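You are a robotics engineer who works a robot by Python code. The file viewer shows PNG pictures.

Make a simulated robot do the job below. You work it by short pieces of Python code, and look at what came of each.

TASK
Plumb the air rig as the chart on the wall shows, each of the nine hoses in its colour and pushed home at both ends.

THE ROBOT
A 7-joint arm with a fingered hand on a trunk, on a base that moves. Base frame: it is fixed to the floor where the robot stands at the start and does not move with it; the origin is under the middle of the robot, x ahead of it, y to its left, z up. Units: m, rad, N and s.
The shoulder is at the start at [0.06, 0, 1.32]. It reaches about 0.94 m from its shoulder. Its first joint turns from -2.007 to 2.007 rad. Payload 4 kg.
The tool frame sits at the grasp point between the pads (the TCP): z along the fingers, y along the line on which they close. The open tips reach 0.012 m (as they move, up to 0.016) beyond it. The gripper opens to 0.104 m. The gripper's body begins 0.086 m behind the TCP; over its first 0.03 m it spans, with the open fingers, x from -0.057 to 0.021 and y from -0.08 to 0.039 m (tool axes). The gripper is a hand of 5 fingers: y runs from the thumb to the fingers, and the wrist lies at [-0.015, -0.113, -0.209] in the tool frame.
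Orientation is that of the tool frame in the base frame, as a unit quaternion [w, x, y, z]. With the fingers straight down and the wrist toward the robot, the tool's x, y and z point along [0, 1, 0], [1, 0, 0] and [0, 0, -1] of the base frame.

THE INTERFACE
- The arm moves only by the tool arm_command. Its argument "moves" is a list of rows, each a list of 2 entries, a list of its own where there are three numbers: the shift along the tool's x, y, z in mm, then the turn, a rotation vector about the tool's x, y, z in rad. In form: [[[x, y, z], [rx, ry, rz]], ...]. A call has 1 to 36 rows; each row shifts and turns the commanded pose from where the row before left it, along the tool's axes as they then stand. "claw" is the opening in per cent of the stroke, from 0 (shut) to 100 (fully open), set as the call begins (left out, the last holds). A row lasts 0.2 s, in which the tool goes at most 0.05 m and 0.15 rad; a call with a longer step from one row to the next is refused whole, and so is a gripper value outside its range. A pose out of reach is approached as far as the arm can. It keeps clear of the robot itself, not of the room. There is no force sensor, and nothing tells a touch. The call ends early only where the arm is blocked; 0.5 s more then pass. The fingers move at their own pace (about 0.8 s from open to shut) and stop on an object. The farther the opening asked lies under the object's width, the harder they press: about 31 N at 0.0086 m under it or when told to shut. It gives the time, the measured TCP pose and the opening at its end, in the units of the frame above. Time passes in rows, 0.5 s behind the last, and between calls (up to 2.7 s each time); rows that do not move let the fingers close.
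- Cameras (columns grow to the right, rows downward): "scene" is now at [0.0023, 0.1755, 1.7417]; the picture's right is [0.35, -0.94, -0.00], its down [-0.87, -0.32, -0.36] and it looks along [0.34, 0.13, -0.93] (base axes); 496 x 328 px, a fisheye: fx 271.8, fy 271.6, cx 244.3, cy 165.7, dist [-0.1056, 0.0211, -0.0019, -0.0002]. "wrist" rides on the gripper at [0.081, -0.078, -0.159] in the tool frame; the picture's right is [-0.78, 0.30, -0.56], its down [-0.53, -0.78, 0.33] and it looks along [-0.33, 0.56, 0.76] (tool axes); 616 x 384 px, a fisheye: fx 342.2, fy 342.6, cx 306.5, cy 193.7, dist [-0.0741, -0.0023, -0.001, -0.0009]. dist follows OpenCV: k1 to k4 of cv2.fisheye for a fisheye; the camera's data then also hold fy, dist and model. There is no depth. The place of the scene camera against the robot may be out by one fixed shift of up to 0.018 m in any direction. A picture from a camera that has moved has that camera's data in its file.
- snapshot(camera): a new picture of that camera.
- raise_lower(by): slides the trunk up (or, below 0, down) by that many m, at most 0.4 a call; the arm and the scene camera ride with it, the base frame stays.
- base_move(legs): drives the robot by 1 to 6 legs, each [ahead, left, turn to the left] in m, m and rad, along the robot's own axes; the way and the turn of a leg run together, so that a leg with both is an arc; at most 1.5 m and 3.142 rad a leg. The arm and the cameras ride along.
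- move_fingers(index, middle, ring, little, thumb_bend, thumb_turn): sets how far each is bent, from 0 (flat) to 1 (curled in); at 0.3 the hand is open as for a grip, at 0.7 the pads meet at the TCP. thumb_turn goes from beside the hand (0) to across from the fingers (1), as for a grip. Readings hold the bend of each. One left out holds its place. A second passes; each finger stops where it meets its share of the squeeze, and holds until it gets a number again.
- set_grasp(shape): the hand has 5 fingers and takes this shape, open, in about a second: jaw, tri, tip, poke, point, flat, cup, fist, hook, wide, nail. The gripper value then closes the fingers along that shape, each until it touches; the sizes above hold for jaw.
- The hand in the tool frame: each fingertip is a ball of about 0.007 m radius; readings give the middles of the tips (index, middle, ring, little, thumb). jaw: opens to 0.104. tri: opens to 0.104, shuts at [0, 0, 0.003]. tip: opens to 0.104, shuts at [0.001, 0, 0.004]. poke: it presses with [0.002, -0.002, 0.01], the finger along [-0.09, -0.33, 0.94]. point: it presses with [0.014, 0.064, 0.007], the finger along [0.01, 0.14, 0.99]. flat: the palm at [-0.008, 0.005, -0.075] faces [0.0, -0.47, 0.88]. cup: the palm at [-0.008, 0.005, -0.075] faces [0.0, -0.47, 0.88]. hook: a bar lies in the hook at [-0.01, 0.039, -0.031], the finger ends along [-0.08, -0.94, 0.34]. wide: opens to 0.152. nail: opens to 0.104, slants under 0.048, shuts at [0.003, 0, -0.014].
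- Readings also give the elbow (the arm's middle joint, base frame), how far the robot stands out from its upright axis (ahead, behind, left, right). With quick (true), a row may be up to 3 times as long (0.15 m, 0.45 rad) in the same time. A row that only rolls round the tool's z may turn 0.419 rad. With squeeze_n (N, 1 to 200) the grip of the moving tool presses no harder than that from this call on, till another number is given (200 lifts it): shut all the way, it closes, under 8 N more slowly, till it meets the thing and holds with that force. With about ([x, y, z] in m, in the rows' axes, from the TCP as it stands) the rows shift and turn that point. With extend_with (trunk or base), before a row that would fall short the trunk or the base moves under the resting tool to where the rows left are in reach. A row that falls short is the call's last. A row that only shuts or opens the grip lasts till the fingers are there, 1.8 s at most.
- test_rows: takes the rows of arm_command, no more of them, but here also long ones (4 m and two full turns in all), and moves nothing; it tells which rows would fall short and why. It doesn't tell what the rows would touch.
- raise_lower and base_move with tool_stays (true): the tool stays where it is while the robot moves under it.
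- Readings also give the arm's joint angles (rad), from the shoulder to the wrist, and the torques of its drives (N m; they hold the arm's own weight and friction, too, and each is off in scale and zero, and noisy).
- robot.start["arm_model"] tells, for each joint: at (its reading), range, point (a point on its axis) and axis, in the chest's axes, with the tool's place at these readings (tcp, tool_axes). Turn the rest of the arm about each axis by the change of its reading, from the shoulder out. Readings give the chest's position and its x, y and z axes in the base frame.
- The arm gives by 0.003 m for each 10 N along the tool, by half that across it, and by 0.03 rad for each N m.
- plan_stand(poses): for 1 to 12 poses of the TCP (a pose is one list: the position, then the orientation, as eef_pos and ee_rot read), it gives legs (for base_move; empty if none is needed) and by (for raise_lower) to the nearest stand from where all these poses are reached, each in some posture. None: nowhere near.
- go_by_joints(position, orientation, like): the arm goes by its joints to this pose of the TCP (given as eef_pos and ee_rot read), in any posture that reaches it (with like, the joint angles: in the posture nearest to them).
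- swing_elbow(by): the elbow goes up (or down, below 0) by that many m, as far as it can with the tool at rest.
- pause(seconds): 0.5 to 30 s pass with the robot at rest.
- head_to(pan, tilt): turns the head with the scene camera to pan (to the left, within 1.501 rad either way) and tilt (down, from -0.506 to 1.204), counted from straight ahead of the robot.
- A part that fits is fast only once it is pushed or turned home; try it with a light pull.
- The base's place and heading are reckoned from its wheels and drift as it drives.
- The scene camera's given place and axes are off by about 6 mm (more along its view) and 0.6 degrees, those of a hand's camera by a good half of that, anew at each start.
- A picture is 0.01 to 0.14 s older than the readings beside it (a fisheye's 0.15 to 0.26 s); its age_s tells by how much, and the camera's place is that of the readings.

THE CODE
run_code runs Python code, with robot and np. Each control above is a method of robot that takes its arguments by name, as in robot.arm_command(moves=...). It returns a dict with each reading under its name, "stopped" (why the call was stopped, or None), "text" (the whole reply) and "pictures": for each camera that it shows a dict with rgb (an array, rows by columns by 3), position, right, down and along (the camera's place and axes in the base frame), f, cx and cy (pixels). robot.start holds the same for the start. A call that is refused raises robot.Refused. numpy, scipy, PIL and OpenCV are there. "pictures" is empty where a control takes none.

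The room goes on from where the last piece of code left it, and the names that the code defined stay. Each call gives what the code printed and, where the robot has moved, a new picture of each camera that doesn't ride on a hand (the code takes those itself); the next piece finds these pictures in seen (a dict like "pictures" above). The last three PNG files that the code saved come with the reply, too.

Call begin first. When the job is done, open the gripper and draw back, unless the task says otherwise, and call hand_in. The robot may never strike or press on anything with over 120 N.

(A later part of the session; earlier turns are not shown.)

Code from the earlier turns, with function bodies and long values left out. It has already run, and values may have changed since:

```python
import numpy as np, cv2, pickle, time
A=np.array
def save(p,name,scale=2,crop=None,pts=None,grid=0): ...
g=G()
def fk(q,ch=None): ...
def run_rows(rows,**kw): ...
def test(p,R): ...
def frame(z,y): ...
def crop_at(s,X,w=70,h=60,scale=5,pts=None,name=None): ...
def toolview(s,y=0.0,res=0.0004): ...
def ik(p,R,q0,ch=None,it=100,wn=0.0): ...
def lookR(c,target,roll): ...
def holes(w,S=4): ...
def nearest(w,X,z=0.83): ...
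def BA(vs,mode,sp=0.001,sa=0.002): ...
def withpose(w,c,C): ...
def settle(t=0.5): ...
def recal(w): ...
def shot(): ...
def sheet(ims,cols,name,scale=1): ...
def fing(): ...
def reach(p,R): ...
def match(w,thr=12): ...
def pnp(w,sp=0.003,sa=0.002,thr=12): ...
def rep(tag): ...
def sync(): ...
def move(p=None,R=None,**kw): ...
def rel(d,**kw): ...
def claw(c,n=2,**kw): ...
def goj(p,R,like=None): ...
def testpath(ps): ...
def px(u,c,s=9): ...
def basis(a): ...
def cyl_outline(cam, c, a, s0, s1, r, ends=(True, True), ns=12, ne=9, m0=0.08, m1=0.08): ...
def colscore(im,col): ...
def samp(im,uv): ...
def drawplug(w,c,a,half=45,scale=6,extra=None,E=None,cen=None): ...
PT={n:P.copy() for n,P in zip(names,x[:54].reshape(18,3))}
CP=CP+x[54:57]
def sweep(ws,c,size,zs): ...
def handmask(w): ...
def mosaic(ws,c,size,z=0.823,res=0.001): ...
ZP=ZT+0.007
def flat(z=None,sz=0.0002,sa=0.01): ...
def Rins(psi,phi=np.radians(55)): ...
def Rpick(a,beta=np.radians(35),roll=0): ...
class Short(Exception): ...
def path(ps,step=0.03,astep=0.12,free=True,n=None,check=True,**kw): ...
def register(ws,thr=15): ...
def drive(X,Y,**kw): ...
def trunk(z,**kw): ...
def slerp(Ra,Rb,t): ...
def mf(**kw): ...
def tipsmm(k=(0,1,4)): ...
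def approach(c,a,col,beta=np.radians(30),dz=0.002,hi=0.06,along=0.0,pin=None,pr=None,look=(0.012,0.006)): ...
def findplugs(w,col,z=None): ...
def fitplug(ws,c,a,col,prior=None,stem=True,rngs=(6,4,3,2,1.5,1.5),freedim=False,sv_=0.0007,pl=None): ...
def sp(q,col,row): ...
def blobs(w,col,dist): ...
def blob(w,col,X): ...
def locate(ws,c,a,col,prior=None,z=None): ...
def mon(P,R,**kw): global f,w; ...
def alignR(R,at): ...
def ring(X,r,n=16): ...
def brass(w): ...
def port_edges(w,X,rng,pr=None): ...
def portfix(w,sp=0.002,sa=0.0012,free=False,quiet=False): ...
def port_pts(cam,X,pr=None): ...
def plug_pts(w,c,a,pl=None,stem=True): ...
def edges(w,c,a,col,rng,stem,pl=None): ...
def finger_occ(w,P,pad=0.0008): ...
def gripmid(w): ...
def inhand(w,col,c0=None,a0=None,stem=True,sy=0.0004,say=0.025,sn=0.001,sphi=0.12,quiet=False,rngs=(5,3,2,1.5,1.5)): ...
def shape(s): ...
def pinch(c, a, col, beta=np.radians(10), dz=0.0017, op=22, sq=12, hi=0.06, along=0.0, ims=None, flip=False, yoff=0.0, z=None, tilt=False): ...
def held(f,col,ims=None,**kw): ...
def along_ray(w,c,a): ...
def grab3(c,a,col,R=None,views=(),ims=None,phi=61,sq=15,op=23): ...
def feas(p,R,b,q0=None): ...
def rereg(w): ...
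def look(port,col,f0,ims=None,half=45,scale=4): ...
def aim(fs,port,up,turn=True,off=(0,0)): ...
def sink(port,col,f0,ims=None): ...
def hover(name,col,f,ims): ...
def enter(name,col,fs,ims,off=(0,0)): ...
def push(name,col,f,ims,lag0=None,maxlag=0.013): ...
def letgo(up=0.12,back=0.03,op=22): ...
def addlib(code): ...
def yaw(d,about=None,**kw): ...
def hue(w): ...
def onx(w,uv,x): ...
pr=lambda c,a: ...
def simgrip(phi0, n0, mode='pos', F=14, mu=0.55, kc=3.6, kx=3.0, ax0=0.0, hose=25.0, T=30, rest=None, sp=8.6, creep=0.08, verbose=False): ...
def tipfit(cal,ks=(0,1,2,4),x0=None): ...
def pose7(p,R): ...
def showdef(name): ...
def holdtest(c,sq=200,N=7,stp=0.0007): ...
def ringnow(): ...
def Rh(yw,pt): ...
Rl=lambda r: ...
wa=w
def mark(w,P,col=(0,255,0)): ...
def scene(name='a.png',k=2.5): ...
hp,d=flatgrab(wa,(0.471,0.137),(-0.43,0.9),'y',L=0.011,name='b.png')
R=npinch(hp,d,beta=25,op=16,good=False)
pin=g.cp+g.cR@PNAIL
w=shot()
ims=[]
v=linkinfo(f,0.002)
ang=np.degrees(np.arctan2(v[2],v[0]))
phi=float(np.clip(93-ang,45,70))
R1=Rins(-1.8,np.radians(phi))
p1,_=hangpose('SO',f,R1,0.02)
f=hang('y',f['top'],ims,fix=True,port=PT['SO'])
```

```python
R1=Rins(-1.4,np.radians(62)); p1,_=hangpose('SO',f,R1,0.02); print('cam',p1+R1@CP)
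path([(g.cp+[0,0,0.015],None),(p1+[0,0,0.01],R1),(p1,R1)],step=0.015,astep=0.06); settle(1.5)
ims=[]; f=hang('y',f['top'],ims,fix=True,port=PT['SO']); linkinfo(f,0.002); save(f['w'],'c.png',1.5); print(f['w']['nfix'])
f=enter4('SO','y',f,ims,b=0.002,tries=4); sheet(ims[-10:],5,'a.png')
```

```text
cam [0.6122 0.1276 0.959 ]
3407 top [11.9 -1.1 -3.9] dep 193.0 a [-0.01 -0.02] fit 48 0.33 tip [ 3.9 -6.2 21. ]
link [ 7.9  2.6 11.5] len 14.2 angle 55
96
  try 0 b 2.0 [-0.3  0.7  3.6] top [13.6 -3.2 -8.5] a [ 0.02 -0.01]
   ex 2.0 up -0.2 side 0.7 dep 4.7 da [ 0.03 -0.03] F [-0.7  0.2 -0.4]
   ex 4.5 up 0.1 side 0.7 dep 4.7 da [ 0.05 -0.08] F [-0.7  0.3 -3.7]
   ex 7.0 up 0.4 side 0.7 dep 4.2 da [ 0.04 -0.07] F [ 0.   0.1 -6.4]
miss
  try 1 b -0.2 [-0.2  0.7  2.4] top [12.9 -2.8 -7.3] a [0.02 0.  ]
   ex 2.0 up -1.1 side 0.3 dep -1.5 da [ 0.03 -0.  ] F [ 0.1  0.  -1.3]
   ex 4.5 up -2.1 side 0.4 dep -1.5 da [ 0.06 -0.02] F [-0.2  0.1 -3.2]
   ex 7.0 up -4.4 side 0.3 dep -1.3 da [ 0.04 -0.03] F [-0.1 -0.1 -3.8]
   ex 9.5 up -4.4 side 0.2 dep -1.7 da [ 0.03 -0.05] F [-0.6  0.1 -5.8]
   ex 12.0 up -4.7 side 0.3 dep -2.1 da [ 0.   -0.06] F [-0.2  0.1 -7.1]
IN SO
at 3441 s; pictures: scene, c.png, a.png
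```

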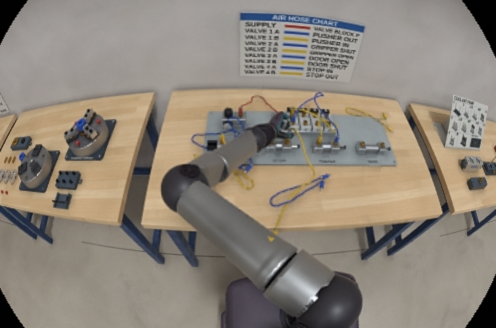

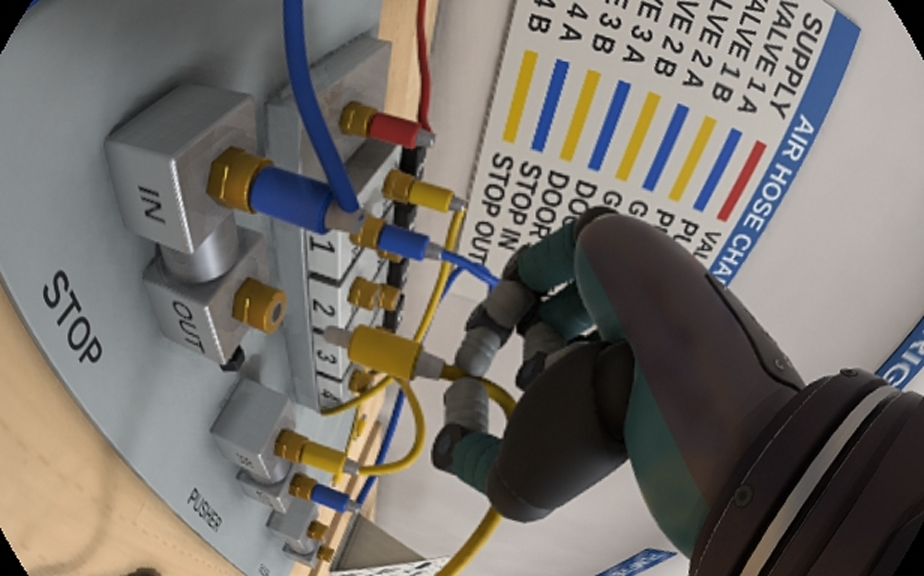

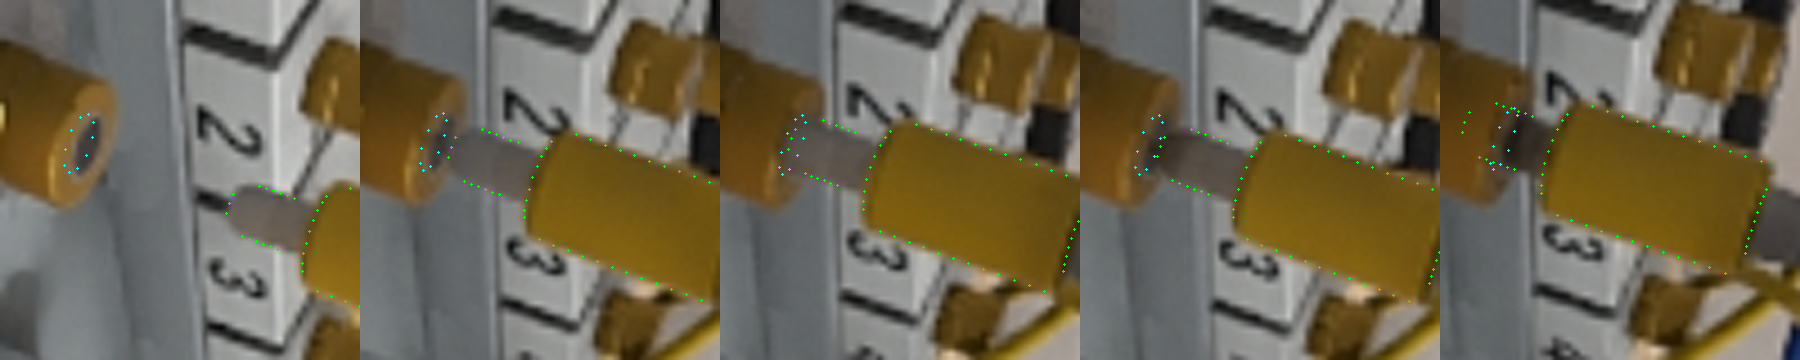

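```python
f=pushhose('SO','y',f,ims); sheet(ims[-5:],5,'a.png'); save(f['w'],'c.png',1.5)
```

```text
3441 gap 6.2 scan 6.6 dz 1.0 a [ 0.01 -0.06] fit 38 64 grip-c [ 4.5 -4.7 27.8] tq -17.22
3443 gap 5.8 scan 6.4 dz 1.0 a [-0.01 -0.04] fit 39 65 grip-c [ 5.1 -5.4 28.3] tq -17.89
   F [-0.2 -0.  -5.3] [[4.1, 5.4, -13.0], [2.8, -8.4, -15.4]]
3446 gap 5.4 scan 6.2 dz 0.8 a [ 0.   -0.01] fit 41 62 grip-c [ 3.4 -5.4 27.1] tq -16.69
   F [-0.4 -0.1 -8.5] [[4.1, 5.4, -13.0], [2.8, -8.4, -15.4]]
3448 gap 4.8 scan 5.2 dz 1.0 a [ 0.02 -0.04] fit 41 60 grip-c [ 3.4 -6.1 26.4] tq -16.27
   F [-0.2 -0.1 -9.2] [[4.1, 5.4, -13.0], [2.8, -8.4, -15.4]]
3449 gap 4.8 scan 4.8 dz 0.8 a [ 0.01 -0.07] fit 42 59 grip-c [ 4.3 -7.5 25.1] tq -15.38
   F [  0.1   0.2 -11.4] [[4.1, 5.4, -13.0], [2.8, -8.4, -15.4]]
3451 gap 2.2 scan 2.2 dz -0.8 a [ 0.05 -0.13] fit 37 50 grip-c [ 4.1 -9.4 24.3] tq -15.83
   F [ 0.5 -1.1 -9.7] [[4.1, 5.4, -13.0], [3.3, -9.0, -17.2]]
3454 gap 2.0 scan 2.0 dz -0.2 a [ 0.06 -0.1 ] fit 38 53 grip-c [  4.4 -11.6  23.2] tq -15.54
   F [  0.2  -2.4 -10.4] [[4.4, 5.0, -12.4], [3.3, -9.0, -17.2]]
3458 gap 1.5 scan 1.6 dz 1.4 a [ 0.01 -0.06] fit 42 77 grip-c [ 1.9 19.4 56. ] tq -20.27
SO HOME
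at 3458 s; pictures: scene, a.png, c.png
```

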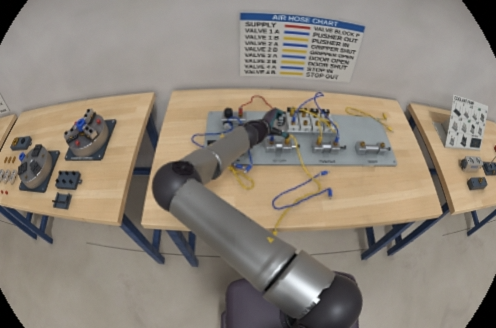

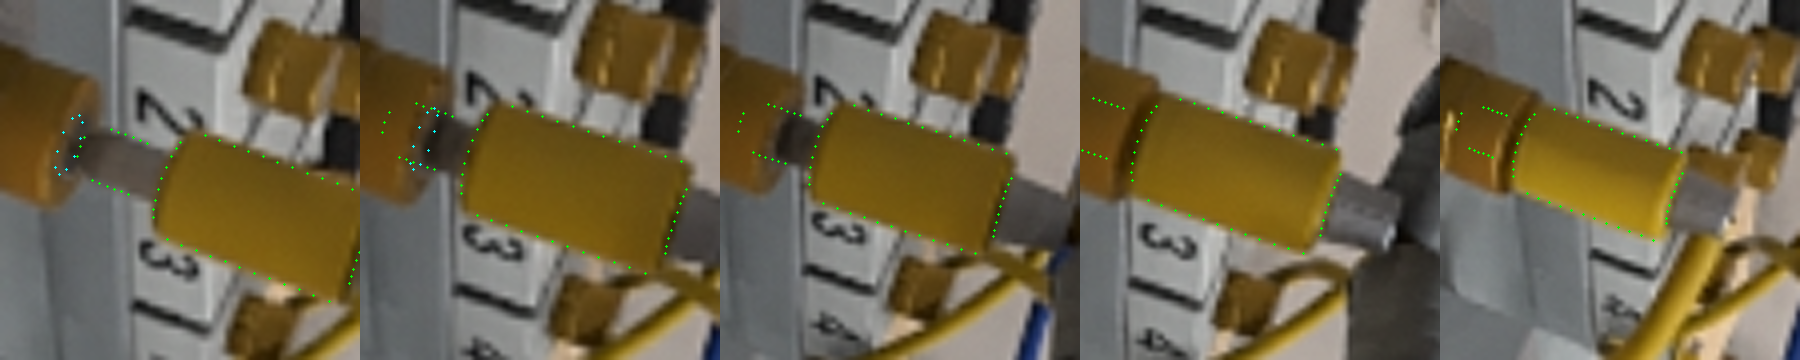

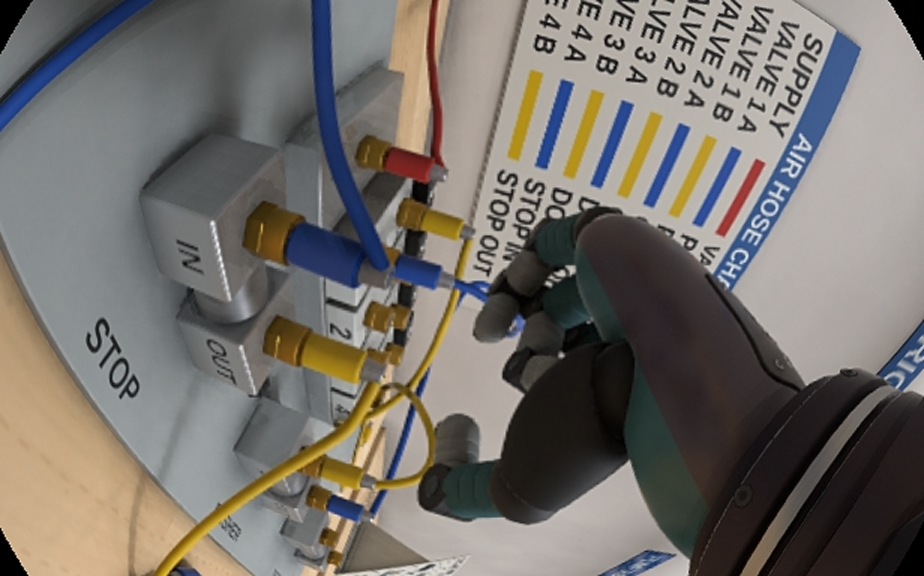

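```python
ims=[]; f=push3('SO','y',-1.15,ims=ims,Fs=(9,14,17,19,20,22,22,22),hi=0.02,Fok=14); sheet(ims[-10:],5,'a.png')
move(g.cp-g.cR[:,2]*0.02+[0,0,0.06],None,check=False); rel([0,0,0.06],check=False)
w=look_top((0.55,-0.08),size=(0.44,0.36),psi=-1.2,h=0.36,res=0.0004,px=(200,170))
```

```text
3462 gap 1.4 scan 1.4 dz 0.0 a [ 0.06 -0.06] fit 40 39 grip-c [-8.1 23.6 24.5] tq -18.3
3465 gap 1.4 scan 1.6 dz -1.0 a [ 0.08 -0.08] fit 37 16 grip-c [ 1.2 -2.6 -0.6] tq -18.16
centred to [0.4 0.4 1.1]
3467 gap 1.5 scan 1.6 dz 0.8 a [0.01 0.03] fit 21 24 grip-c [-0.4  1.5  0.9] tq -17.0
   F [-0.  -2.2 -0.5] [[2.9, 12.0, -14.2], [-8.9, -3.4, -57.5], [3.3, -12.5, -16.4]]
3469 gap 1.5 scan 2.0 dz -0.2 a [-0.02  0.03] fit 22 23 grip-c [-0.   0.9  2. ] tq -16.27
   F [-0.4  2.4 -5.5] [[1.9, 11.7, -12.7], [1.0, -10.9, -16.0]]
3471 gap 1.3 scan 1.6 dz 0.0 a [ 0.03 -0.01] fit 29 22 grip-c [0.5 0.1 1.3] tq -12.46
   F [ -5.9   0.3 -10.8] [[1.9, 11.7, -12.7], [1.0, -10.9, -16.0]]
3473 gap 1.4 scan 1.4 dz 0.0 a [-0.01  0.01] fit 23 21 grip-c [-0.1  0.5  0.9] tq -11.45
   F [ -5.3   0.6 -14.1] [[1.9, 11.7, -12.7], [1.0, -10.9, -16.0]]
3477 gap 1.5 scan 1.4 dz 1.4 a [ 0.07 -0.05] fit 26 31 grip-c [-9.2 22.2 14.6] tq -18.19
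SO HOME
at 3481 s; pictures: scene, a.png, b.png
```

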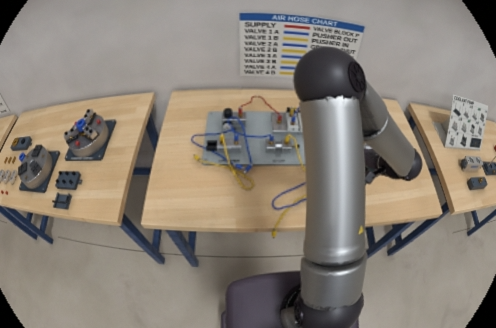

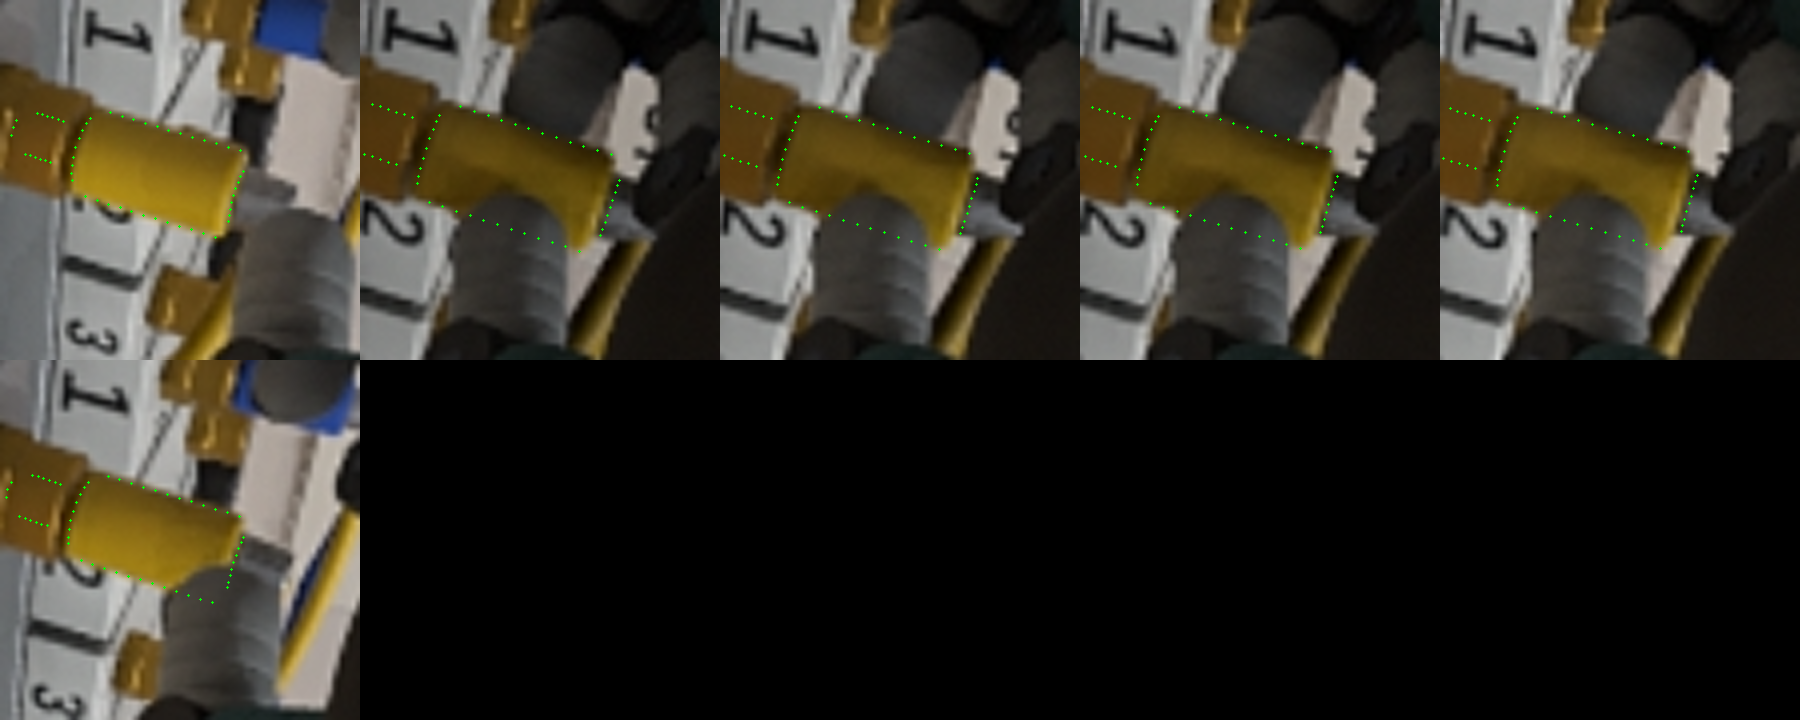

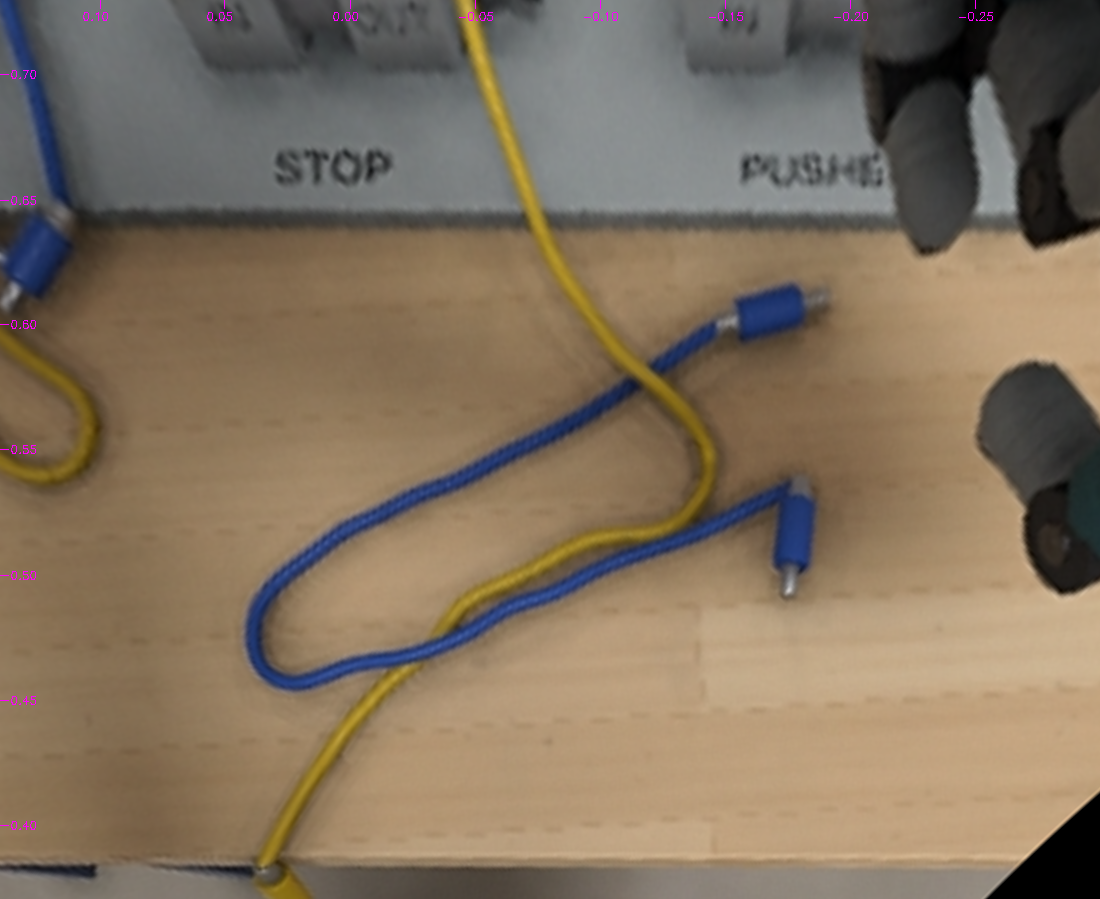

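```python
fly(A([0.55,-0.05,1.1]),Rins(-0.9,0.1)); drive(0.09,-0.66); w3=regall(0.70,-0.26,1.2,-0.4)
for psi in (1.98,1.7,1.5):
    R=Rins(psi,np.radians(-25)); p=A([0.53,-0.165,0.83])-R@PNAIL; print(psi,[(round(m,2),q.round(1).tolist()) for m,q in postures(p,R)])
R=Rins(1.5,np.radians(60)); print([(round(m,2),q.round(1).tolist()) for m,q in postures(PT['DO']+[0,0,0.05],R)])
```

```text
chest [ 0.091  -0.6681  1.2217]
Traceback (most recent call last):
  File "code303", line 1, in <module>
    fly(A([0.55,-0.05,1.1]),Rins(-0.9,0.1)); drive(0.09,-0.66); w3=regall(0.70,-0.26,1.2,-0.4)
                                                                   ~~~~~~^^^^^^^^^^^^^^^^^^^^^
Short: would fall short: row 1, 2 (row 1: joint 4 at its end (1 is at the shoulder); short by 0.043 m and 0.087 rad; no clear posture reaches the last pose from here; it does with the base 0.071 m ahead and 0.071 to the left; it does with the tool turned by [0.489, 0.035, -0.175] rad about the base axes; with extend_with the robot looks for a place from which the rows are in reach)
at 3487 s; pictures: scene
```

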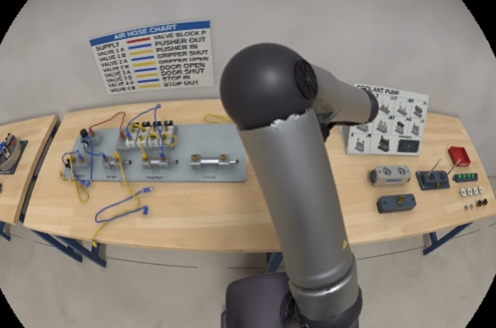

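```python
showdef('register')
w3=regall(0.64,-0.34,1.2,-0.6); save(w3,'c.png',1.5)
for psi in (1.98,1.7,1.5):
    R=Rins(psi,np.radians(-25)); p=A([0.53,-0.165,0.83])-R@PNAIL; print(psi,[(round(m,2),q.round(1).tolist()) for m,q in postures(p,R)])
R=Rins(1.5,np.radians(60)); print([(round(m,2),q.round(1).tolist()) for m,q in postures(PT['DO']+[0,0,0.05],R)])
```

```text
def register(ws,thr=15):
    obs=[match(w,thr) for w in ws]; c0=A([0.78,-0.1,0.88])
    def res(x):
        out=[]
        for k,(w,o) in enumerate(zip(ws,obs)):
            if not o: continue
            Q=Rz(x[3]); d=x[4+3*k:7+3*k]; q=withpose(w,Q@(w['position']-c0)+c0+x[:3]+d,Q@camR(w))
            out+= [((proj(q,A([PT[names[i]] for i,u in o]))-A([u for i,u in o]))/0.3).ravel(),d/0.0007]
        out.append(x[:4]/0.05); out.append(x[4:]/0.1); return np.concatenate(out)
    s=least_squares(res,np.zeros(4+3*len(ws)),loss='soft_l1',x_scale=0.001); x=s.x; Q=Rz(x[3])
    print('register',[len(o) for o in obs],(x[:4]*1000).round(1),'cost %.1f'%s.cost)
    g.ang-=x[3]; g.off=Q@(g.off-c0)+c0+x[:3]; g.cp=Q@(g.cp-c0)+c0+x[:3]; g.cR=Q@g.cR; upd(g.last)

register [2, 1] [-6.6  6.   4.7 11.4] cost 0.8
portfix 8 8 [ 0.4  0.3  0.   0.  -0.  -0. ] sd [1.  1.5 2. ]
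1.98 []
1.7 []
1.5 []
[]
at 3493 s; pictures: scene, c.png
```

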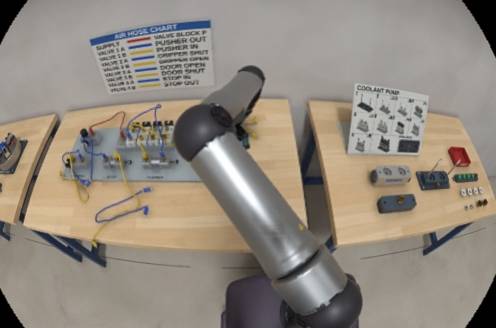

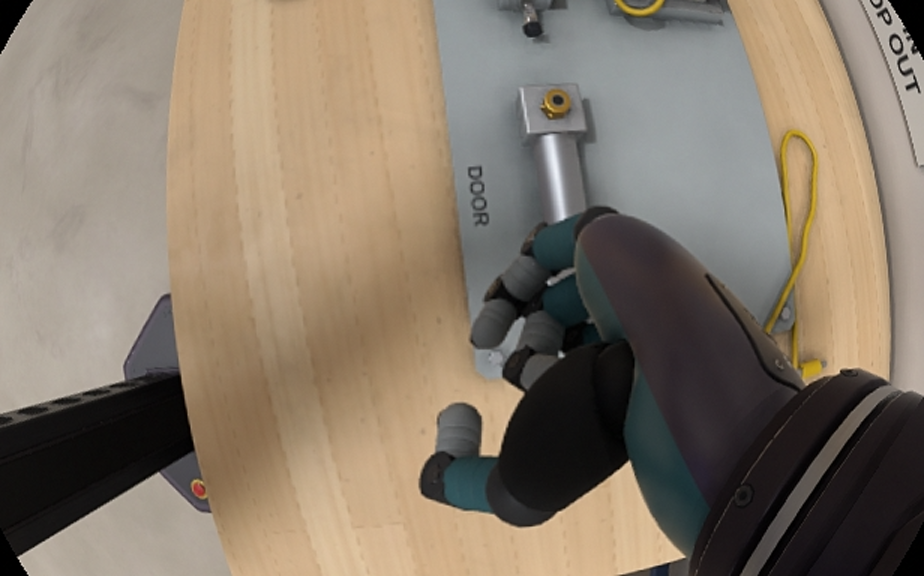

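```python
ws=[over(0.66,-0.30,1.2,-0.3),over(0.70,-0.38,1.2,-0.3)]; register(ws,thr=22); w3=portfix(shot()); sheet([w['rgb'] for w in ws],2,'c.png')
for psi in (1.98,1.7,1.5,1.2):
    for b in (25,10):
        R=Rins(psi,np.radians(-b)); p=A([0.53,-0.165,0.83])-R@PNAIL; print(psi,b,testpath([(p+[0,0,0.1],R),(p,R)])[1][:260])
for psi in (1.5,1.2):
    R=Rins(psi,np.radians(60)); print(psi,testpath([(PT['DO']+[0,0,0.1],R),(PT['DO']+[0,0,0.05],R)])[1][:260])
```

```text
register [6, 3] [  4.8  -0.1  -4.5 -12.9] cost 0.9
portfix 23 24 [-0.1 -0.3  0.  -0.  -0.   0.3] sd [0.4 0.7 2. ]
1.98 25 would fall short: row 1, 2 (row 1: joint 4 at its end (1 is at the shoulder); short by 0.292 m and 2.059 rad; no clear posture reaches the last pose from here; it does with the base 0.141 m ahead and 0.141 to the left; with extend_with the robot looks for a pl
1.98 10 would fall short: row 1, 2 (row 1: joint 4 at its end (1 is at the shoulder); short by 0.27 m and 1.955 rad; no clear posture reaches the last pose from here; it does with the base 0.141 m ahead and 0.141 to the left; with extend_with the robot looks for a pla
1.7 25 would fall short: row 1, 2 (row 1: joint 4 at its end (1 is at the shoulder); short by 0.281 m and 1.745 rad; no clear posture reaches the last pose from here; it does with the base 0.141 m ahead and 0.141 to the left; with extend_with the robot looks for a pl
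1.7 10 would fall short: row 1, 2 (row 1: joint 4 at its end (1 is at the shoulder); short by 0.226 m and 1.449 rad; no clear posture reaches the last pose from here; it does with the base 0.071 m ahead and 0.071 to the left and the trunk moved by -0.15; with extend_
1.5 25 would fall short: row 1, 2 (row 1: joint 4 at its end (1 is at the shoulder); short by 0.27 m and 1.518 rad; no clear posture reaches the last pose from here; it does with the base 0.141 m ahead and 0.141 to the left; with extend_with the robot looks for a pla
1.5 10 would fall short: row 1, 2 (row 1: joint 4 at its end (1 is at the shoulder); short by 0.187 m and 1.082 rad; no clear posture reaches the last pose from here; it does with the base 0.071 m ahead and 0.071 to the left and the trunk moved by -0.15; it does with
1.2 25 would fall short: row 1, 2 (row 1: joint 4 at its end (1 is at the shoulder); short by 0.22 m and 1.047 rad; no clear posture reaches the last pose from here; it does with the base 0.141 m ahead and 0.141 to the left; with extend_with the robot looks for a pla
1.2 10 would fall short: row 1, 2 (row 1: joint 4 at its end (1 is at the shoulder); short by 0.068 m and 0.332 rad; no clear posture reaches the last pose from here; it does with the base 0.071 m ahead and 0.071 to the left; it does with the tool turned by [0.506, 0
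1.5 every row is in reach
1.2 every row is in reach
at 3498 s; pictures: scene, c.png
```

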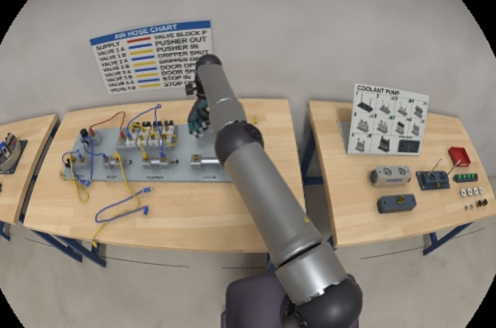

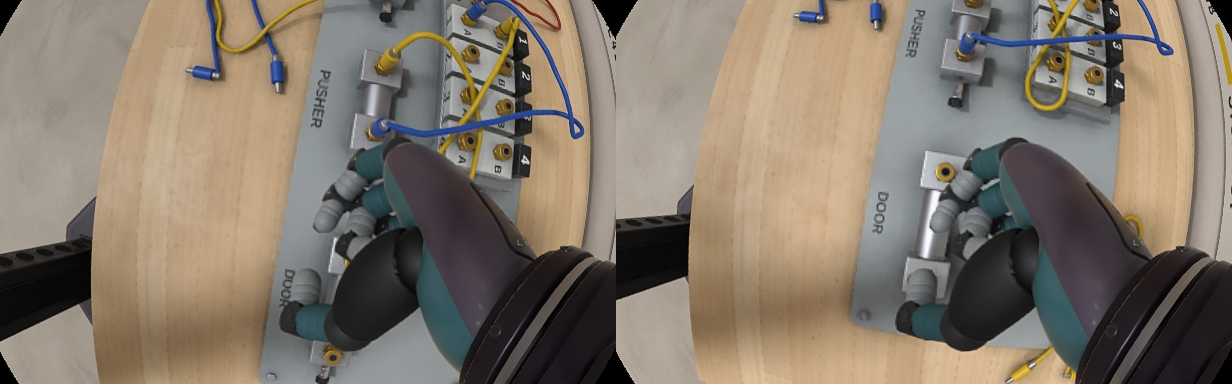

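```python
print([l for l in g.last['text'].split('\n') if 'stands' in l or 'ahead' in l][:2], {k:v for k,v in g.last.items() if 'out' in k})
drive(0.153,-0.47)
ws=[over(0.68,-0.24,1.2,-0.3),over(0.72,-0.34,1.2,-0.3)]; register(ws,thr=22); w3=portfix(shot())
for psi in (1.98,1.7):
    for b in (25,10):
        R=Rins(psi,np.radians(-b)); p=A([0.53,-0.165,0.83])-R@PNAIL; print(psi,b,testpath([(p+[0,0,0.1],R),(p,R)])[1][:260],[(round(m,2),q.round(1).tolist()) for m,q in postures(p,R)])
```

```text
['stands out: [0.77, 0.276, 0.332, 0.276]'] {'stands out': [0.77, 0.276, 0.332, 0.276]}
chest [ 0.1532 -0.4625  1.2211]
register [3, 4] [-1.6 -2.6  0.6  0.3] cost 0.3
portfix 43 45 [-0.2 -0.5  0.  -0.  -0.   0.7] sd [0.3 0.3 2. ]
1.98 25 every row is in reach [(0.4, [-0.6, 1.6, 0.6, 0.9, -0.7, 1.6, -2.2]), (0.3, [-1.3, 1.7, -1.0, 0.9, -2.2, -1.7, 0.2]), (0.23, [-0.4, 1.7, 1.1, 0.9, 2.0, -1.8, 1.0])]
1.98 10 every row is in reach [(0.5, [-0.3, 1.6, 0.9, 1.1, -0.8, 1.5, -2.3]), (0.43, [-1.2, 1.6, -0.9, 1.1, -2.2, -1.6, -0.0]), (0.4, [-0.3, 1.7, 1.1, 1.1, 2.1, -1.6, 0.9])]
1.7 25 every row is in reach [(0.42, [-0.5, 1.6, 0.7, 0.9, -0.6, 1.6, -2.1]), (0.3, [-1.1, 1.6, -0.9, 0.9, -2.2, -1.7, 0.4]), (0.29, [-0.4, 1.7, 1.1, 0.9, 2.2, -1.7, 1.2])]
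1.7 10 every row is in reach [(0.57, [-0.3, 1.6, 0.9, 1.1, -0.7, 1.4, -2.1]), (0.45, [-1.1, 1.5, -0.8, 1.1, -2.2, -1.6, 0.2]), (0.44, [-0.2, 1.7, 1.2, 1.1, 2.1, -1.6, 1.1])]
at 3505 s; pictures: scene
```

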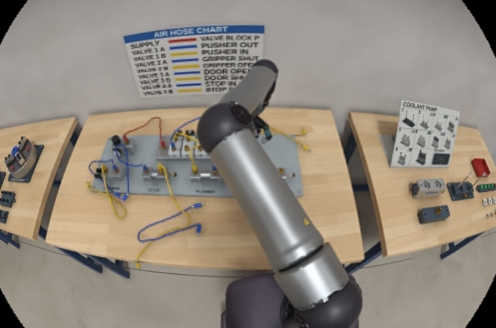

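```python
fly(A([0.58,-0.25,1.05]),Rins(0.3,0.2))
vs=views2([0.53,-0.175,0.83],psis=(0.3,1.5),phi=20,h=0.05)
print(grab3(vs,[0.518,-0.178,ZP],[-1,0.08,0],'b',L=0.011,name='b.png',dry=True)[:2])
topview(vs[1],(0.53,-0.165),(0.12,0.12),0.0002,name='c.png')
```

```text
[0.3, 0.3] plug [ 0.5165 -0.1776  0.8284] [-0.992  0.122 -0.013] droop 1 heading 173 101 107 0.2
[[0.537, -0.18, 0.829], [0.525, -0.18, 0.829], [0.513, -0.18, 0.829], [0.502, -0.182, 0.833]]
pinch at [ 0.5245 -0.1808  0.8303] dir [ 0.99  0.05 -0.12] touch False
(array([ 0.5245, -0.1808,  0.8303]), array([ 0.9913,  0.0476, -0.1228]))
at 3513 s; pictures: scene, b.png, c.png
```

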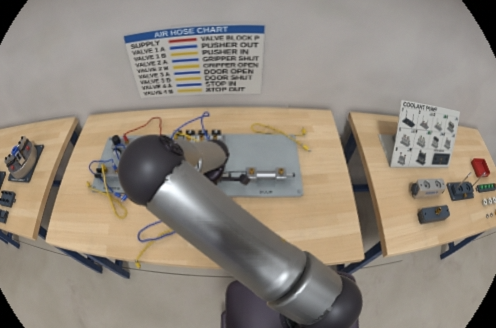

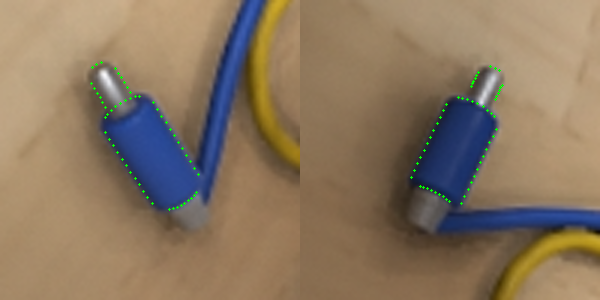

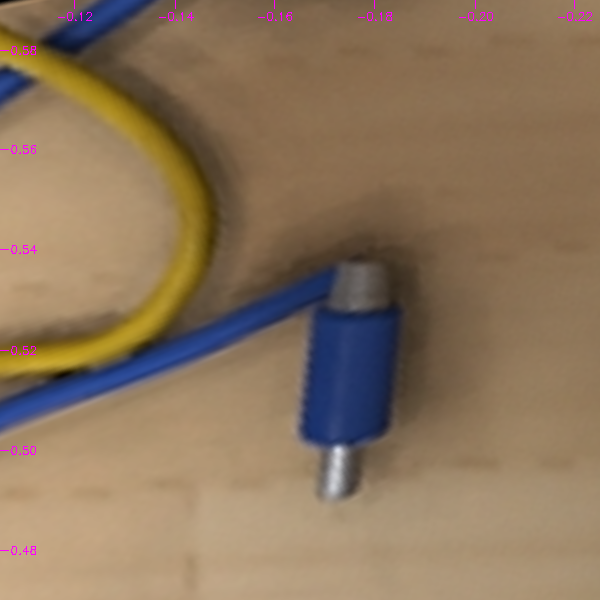

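```python
addlib('''
def sweepplug(J,a0,a1,r=0.034,R=None,z=None):
    # turn a lying plug about its joint with the closed nails
    z=ZP+0.003 if z is None else z; R=g.cR if R is None else R; pt=lambda t:A([J[0]+r*np.cos(t),J[1]+r*np.sin(t),z]); ts=np.radians(np.linspace(a0,a1,int(abs(a1-a0)/12)+2))
    fly(pt(ts[0])+[0,0,0.04]-R@PNAIL,R); shape('nail'); claw(1,3); mf(middle=1,ring=1,little=1)
    ringto([pt(t) for t in ts],step=0.008); ringto([pt(ts[-1])+[0,0,0.05]])
''')
sweepplug([0.537,-0.178],140,245,r=0.036,R=Rins(1.2,0.0))
claw(24,3)
w=look_top((0.53,-0.18),size=(0.16,0.14),psi=1.2,h=0.25,res=0.0002,px=(200,170))
```

```text
at 3526 s; pictures: scene, b.png
```

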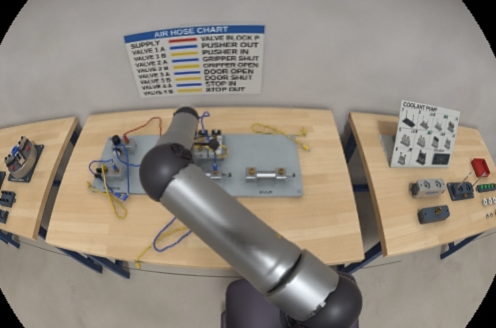

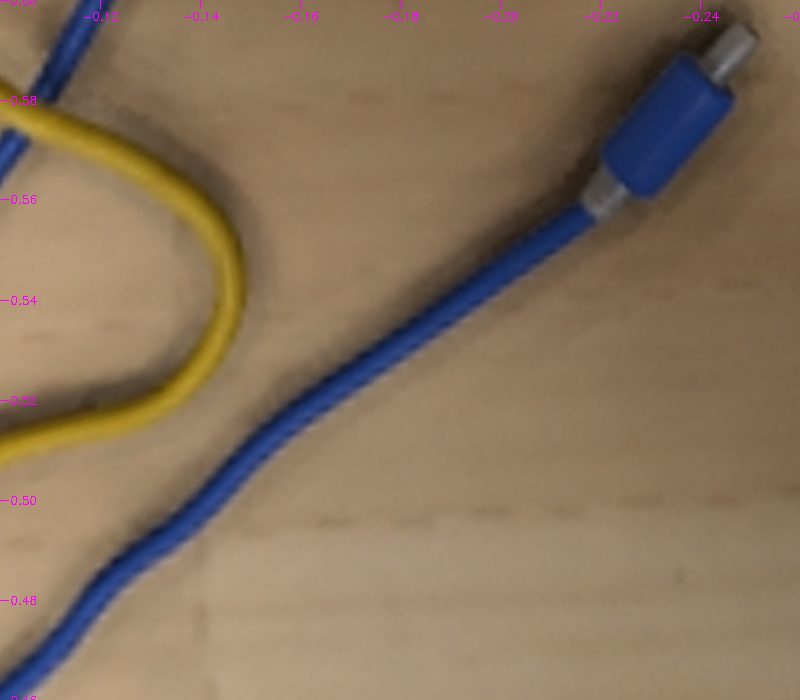

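```python
w=look_top((0.56,-0.22),size=(0.14,0.14),psi=1.4,h=0.26,res=0.0002,px=(200,170))
hp,d=flatgrab(wa,(0.575,-0.234),(0.8,-0.6),'b',L=0.011,name='b.png')
R=Rpick(d,np.radians(25)); p=hp-R@PNAIL; ok,t=testpath([(p+[0,0,0.1],R),(p-[0,0,0.005],R)]); print(ok,t[:200],(p+R@CP))
if ok:
    R=npinch(hp,d,beta=25,op=16,zmin=0.96)
    rel([0,0,0.02],step=0.01,check=False); pin=g.cp+g.cR@PNAIL
    ringto([(pin+[0.0,-0.03,0.05],g.cR),(pin+[0.0,-0.11,0.10],Rins(1.7,np.radians(30)))],astep=0.12); settle(1.2); w=shot(); save(w,'c.png',1.5); print(tipsmm())
```

```text
found [ 0.5757 -0.2345  0.8273] [ 0.76 -0.65 -0.  ] 46 0.29
kink -14 d [ 0.58 -0.82  0.  ] psi 2.19 hp [ 0.5534 -0.2118  0.8274]
True every row is in reach [ 0.6257 -0.1734  0.997 ]
touch after 7 mm, F -3.0, z 0.8153
npinch gap 18.5 [[3.7, 3.9, -13.4], [-9.0, -2.9, -46.7], [3.4, -14.6, -14.5]]
[[3.8, 2.5, -12.9], [-7.8, -2.2, -58.9], [3.5, -11.5, -14.5]]
at 3545 s; pictures: scene, b.png, c.png
```

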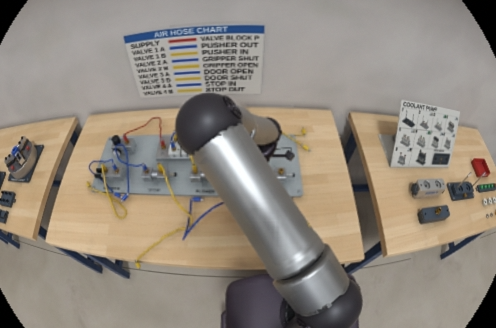

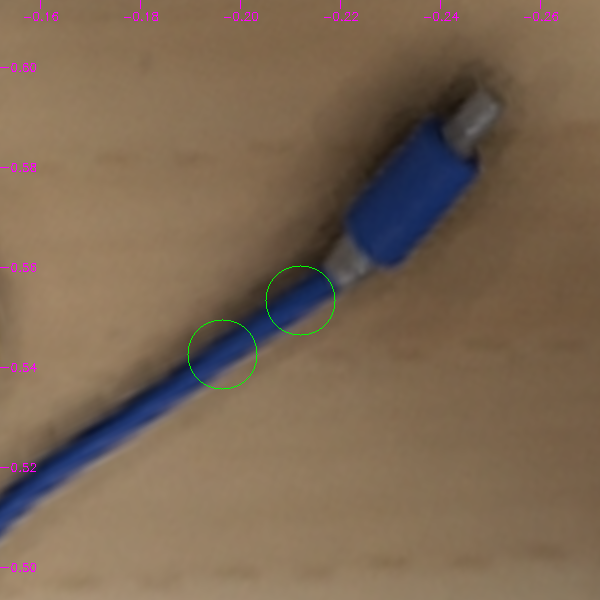

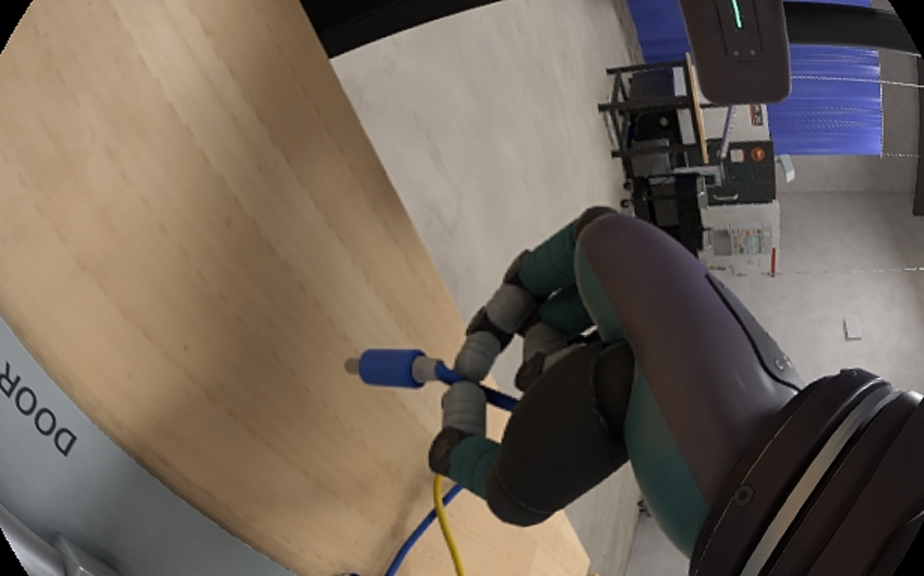

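```python
ims=[]; f=findhang('b',ims); linkinfo(f,0.002); tq0=A(g.last['joint torques'])
ringto([(A([0.58,-0.46,0.95]),Rins(1.3,np.radians(35)))],step=0.015); s=scene('a.png')
ringto([(A([0.60,-0.60,0.95]),Rins(1.0,np.radians(35)))],step=0.015); s=scene('b.png'); print(g.p-g.cp,tipsmm())
```

```text
3550 top [ 14.7  -4.5 -11.2] dep 184.5 a [-0.01  0.  ] fit 57 0.15 tip [ 0.5581 -0.3292  0.8926]
link [10.3  0.8  4.2] len 11.2 angle 22
[ 0.0009 -0.0013  0.0001] [[3.8, 2.5, -12.9], [-7.8, -2.2, -58.9], [3.5, -11.5, -14.5]]
at 3557 s; pictures: scene, a.png, b.png
```

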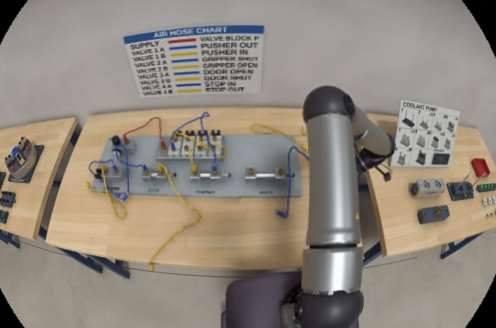

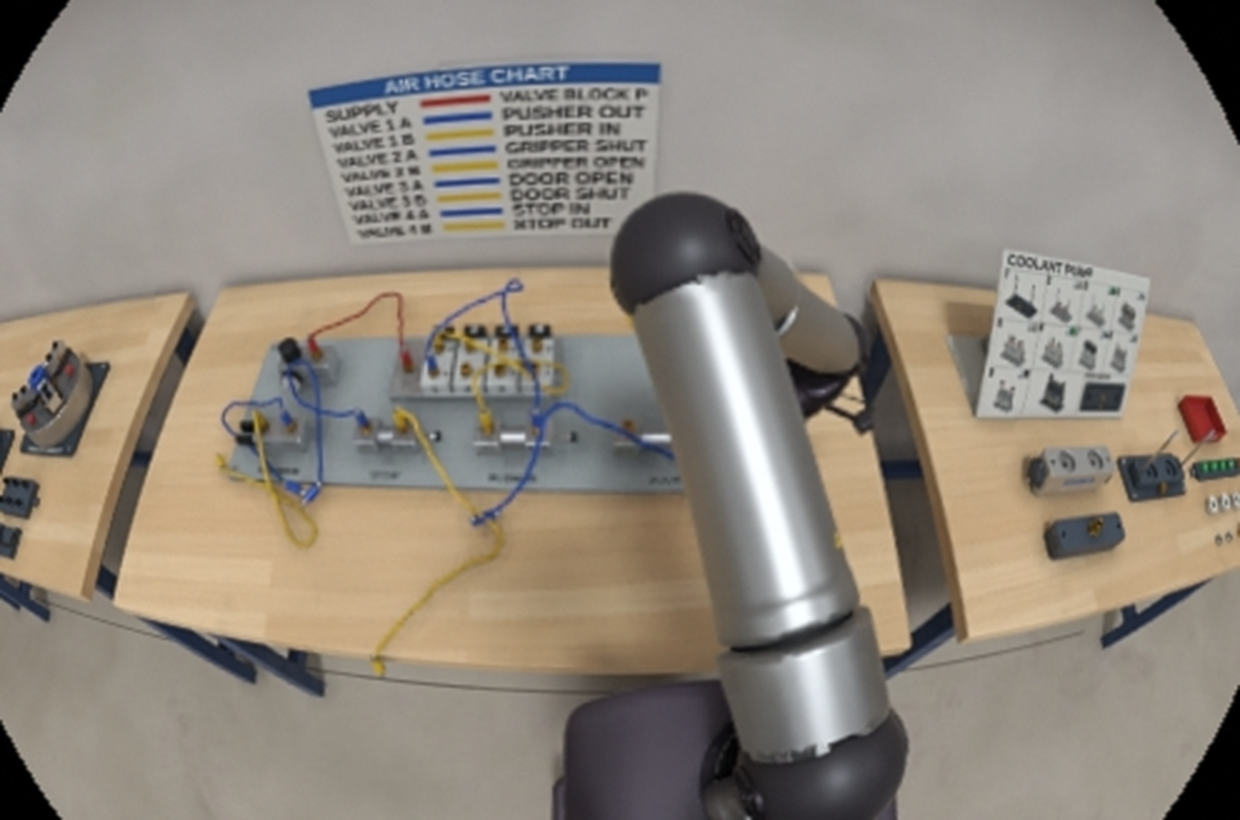

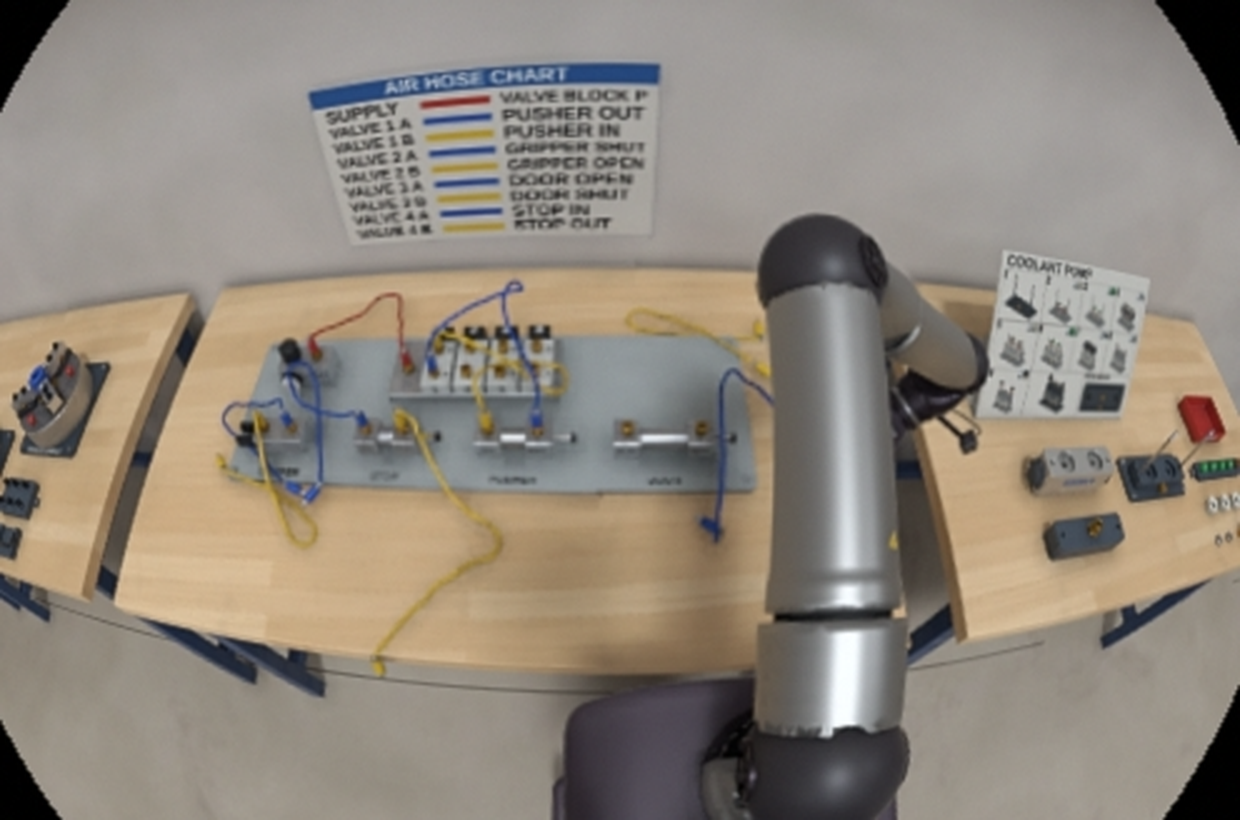

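```python
best=None
for psi in (2.2,2.0,1.8,1.6,1.4):
    R1=Rins(psi,np.radians(63)); p1,_=hangpose('DO',f,R1,0.02); ps=[(p1+[-0.08,-0.08,0.04],R1),(p1+[0,0,0.02],R1),(p1,R1)]; ok,t=testpath(ps+[(p1-[0,0,0.045],R1)]); print(psi,ok,t[:100],(p1+R1@CP).round(3))
    if ok and best is None: best=ps
path(best,step=0.015,astep=0.08); settle(1.5)
ims=[]; f=hang('b',f['top'],ims,fix=True,port=PT['DO']); linkinfo(f,0.002); save(f['w'],'c.png',1.5); sheet(ims,5,'a.png'); print(f['w']['nfix'])
```

```text
2.2 False would fall short: row 1, 2, 3, 4 (row 1: joint 5, 6 at its end (1 is at the shoulder); short by 0.02 [ 0.879 -0.444  0.956]
2.0 False would fall short: row 2, 3, 4 (row 2: joint 5, 6 at its end (1 is at the shoulder); short by 0.105 m [ 0.858 -0.474  0.956]
1.8 False would fall short: row 4 (row 4: joint 5, 6 at its end (1 is at the shoulder); short by 0.023 m and 0 [ 0.831 -0.5    0.956]
1.6 True every row is in reach [ 0.8   -0.519  0.956]
1.4 True every row is in reach [ 0.765 -0.532  0.956]
3569 top [ 14.7  -4.2 -11.2] dep 184.6 a [0.02 0.05] fit 55 0.20 tip [ 2.4  2.4 19.9]
link [10.3  1.1  4.1] len 11.1 angle 22
44
at 3569 s; pictures: scene, c.png, a.png
```

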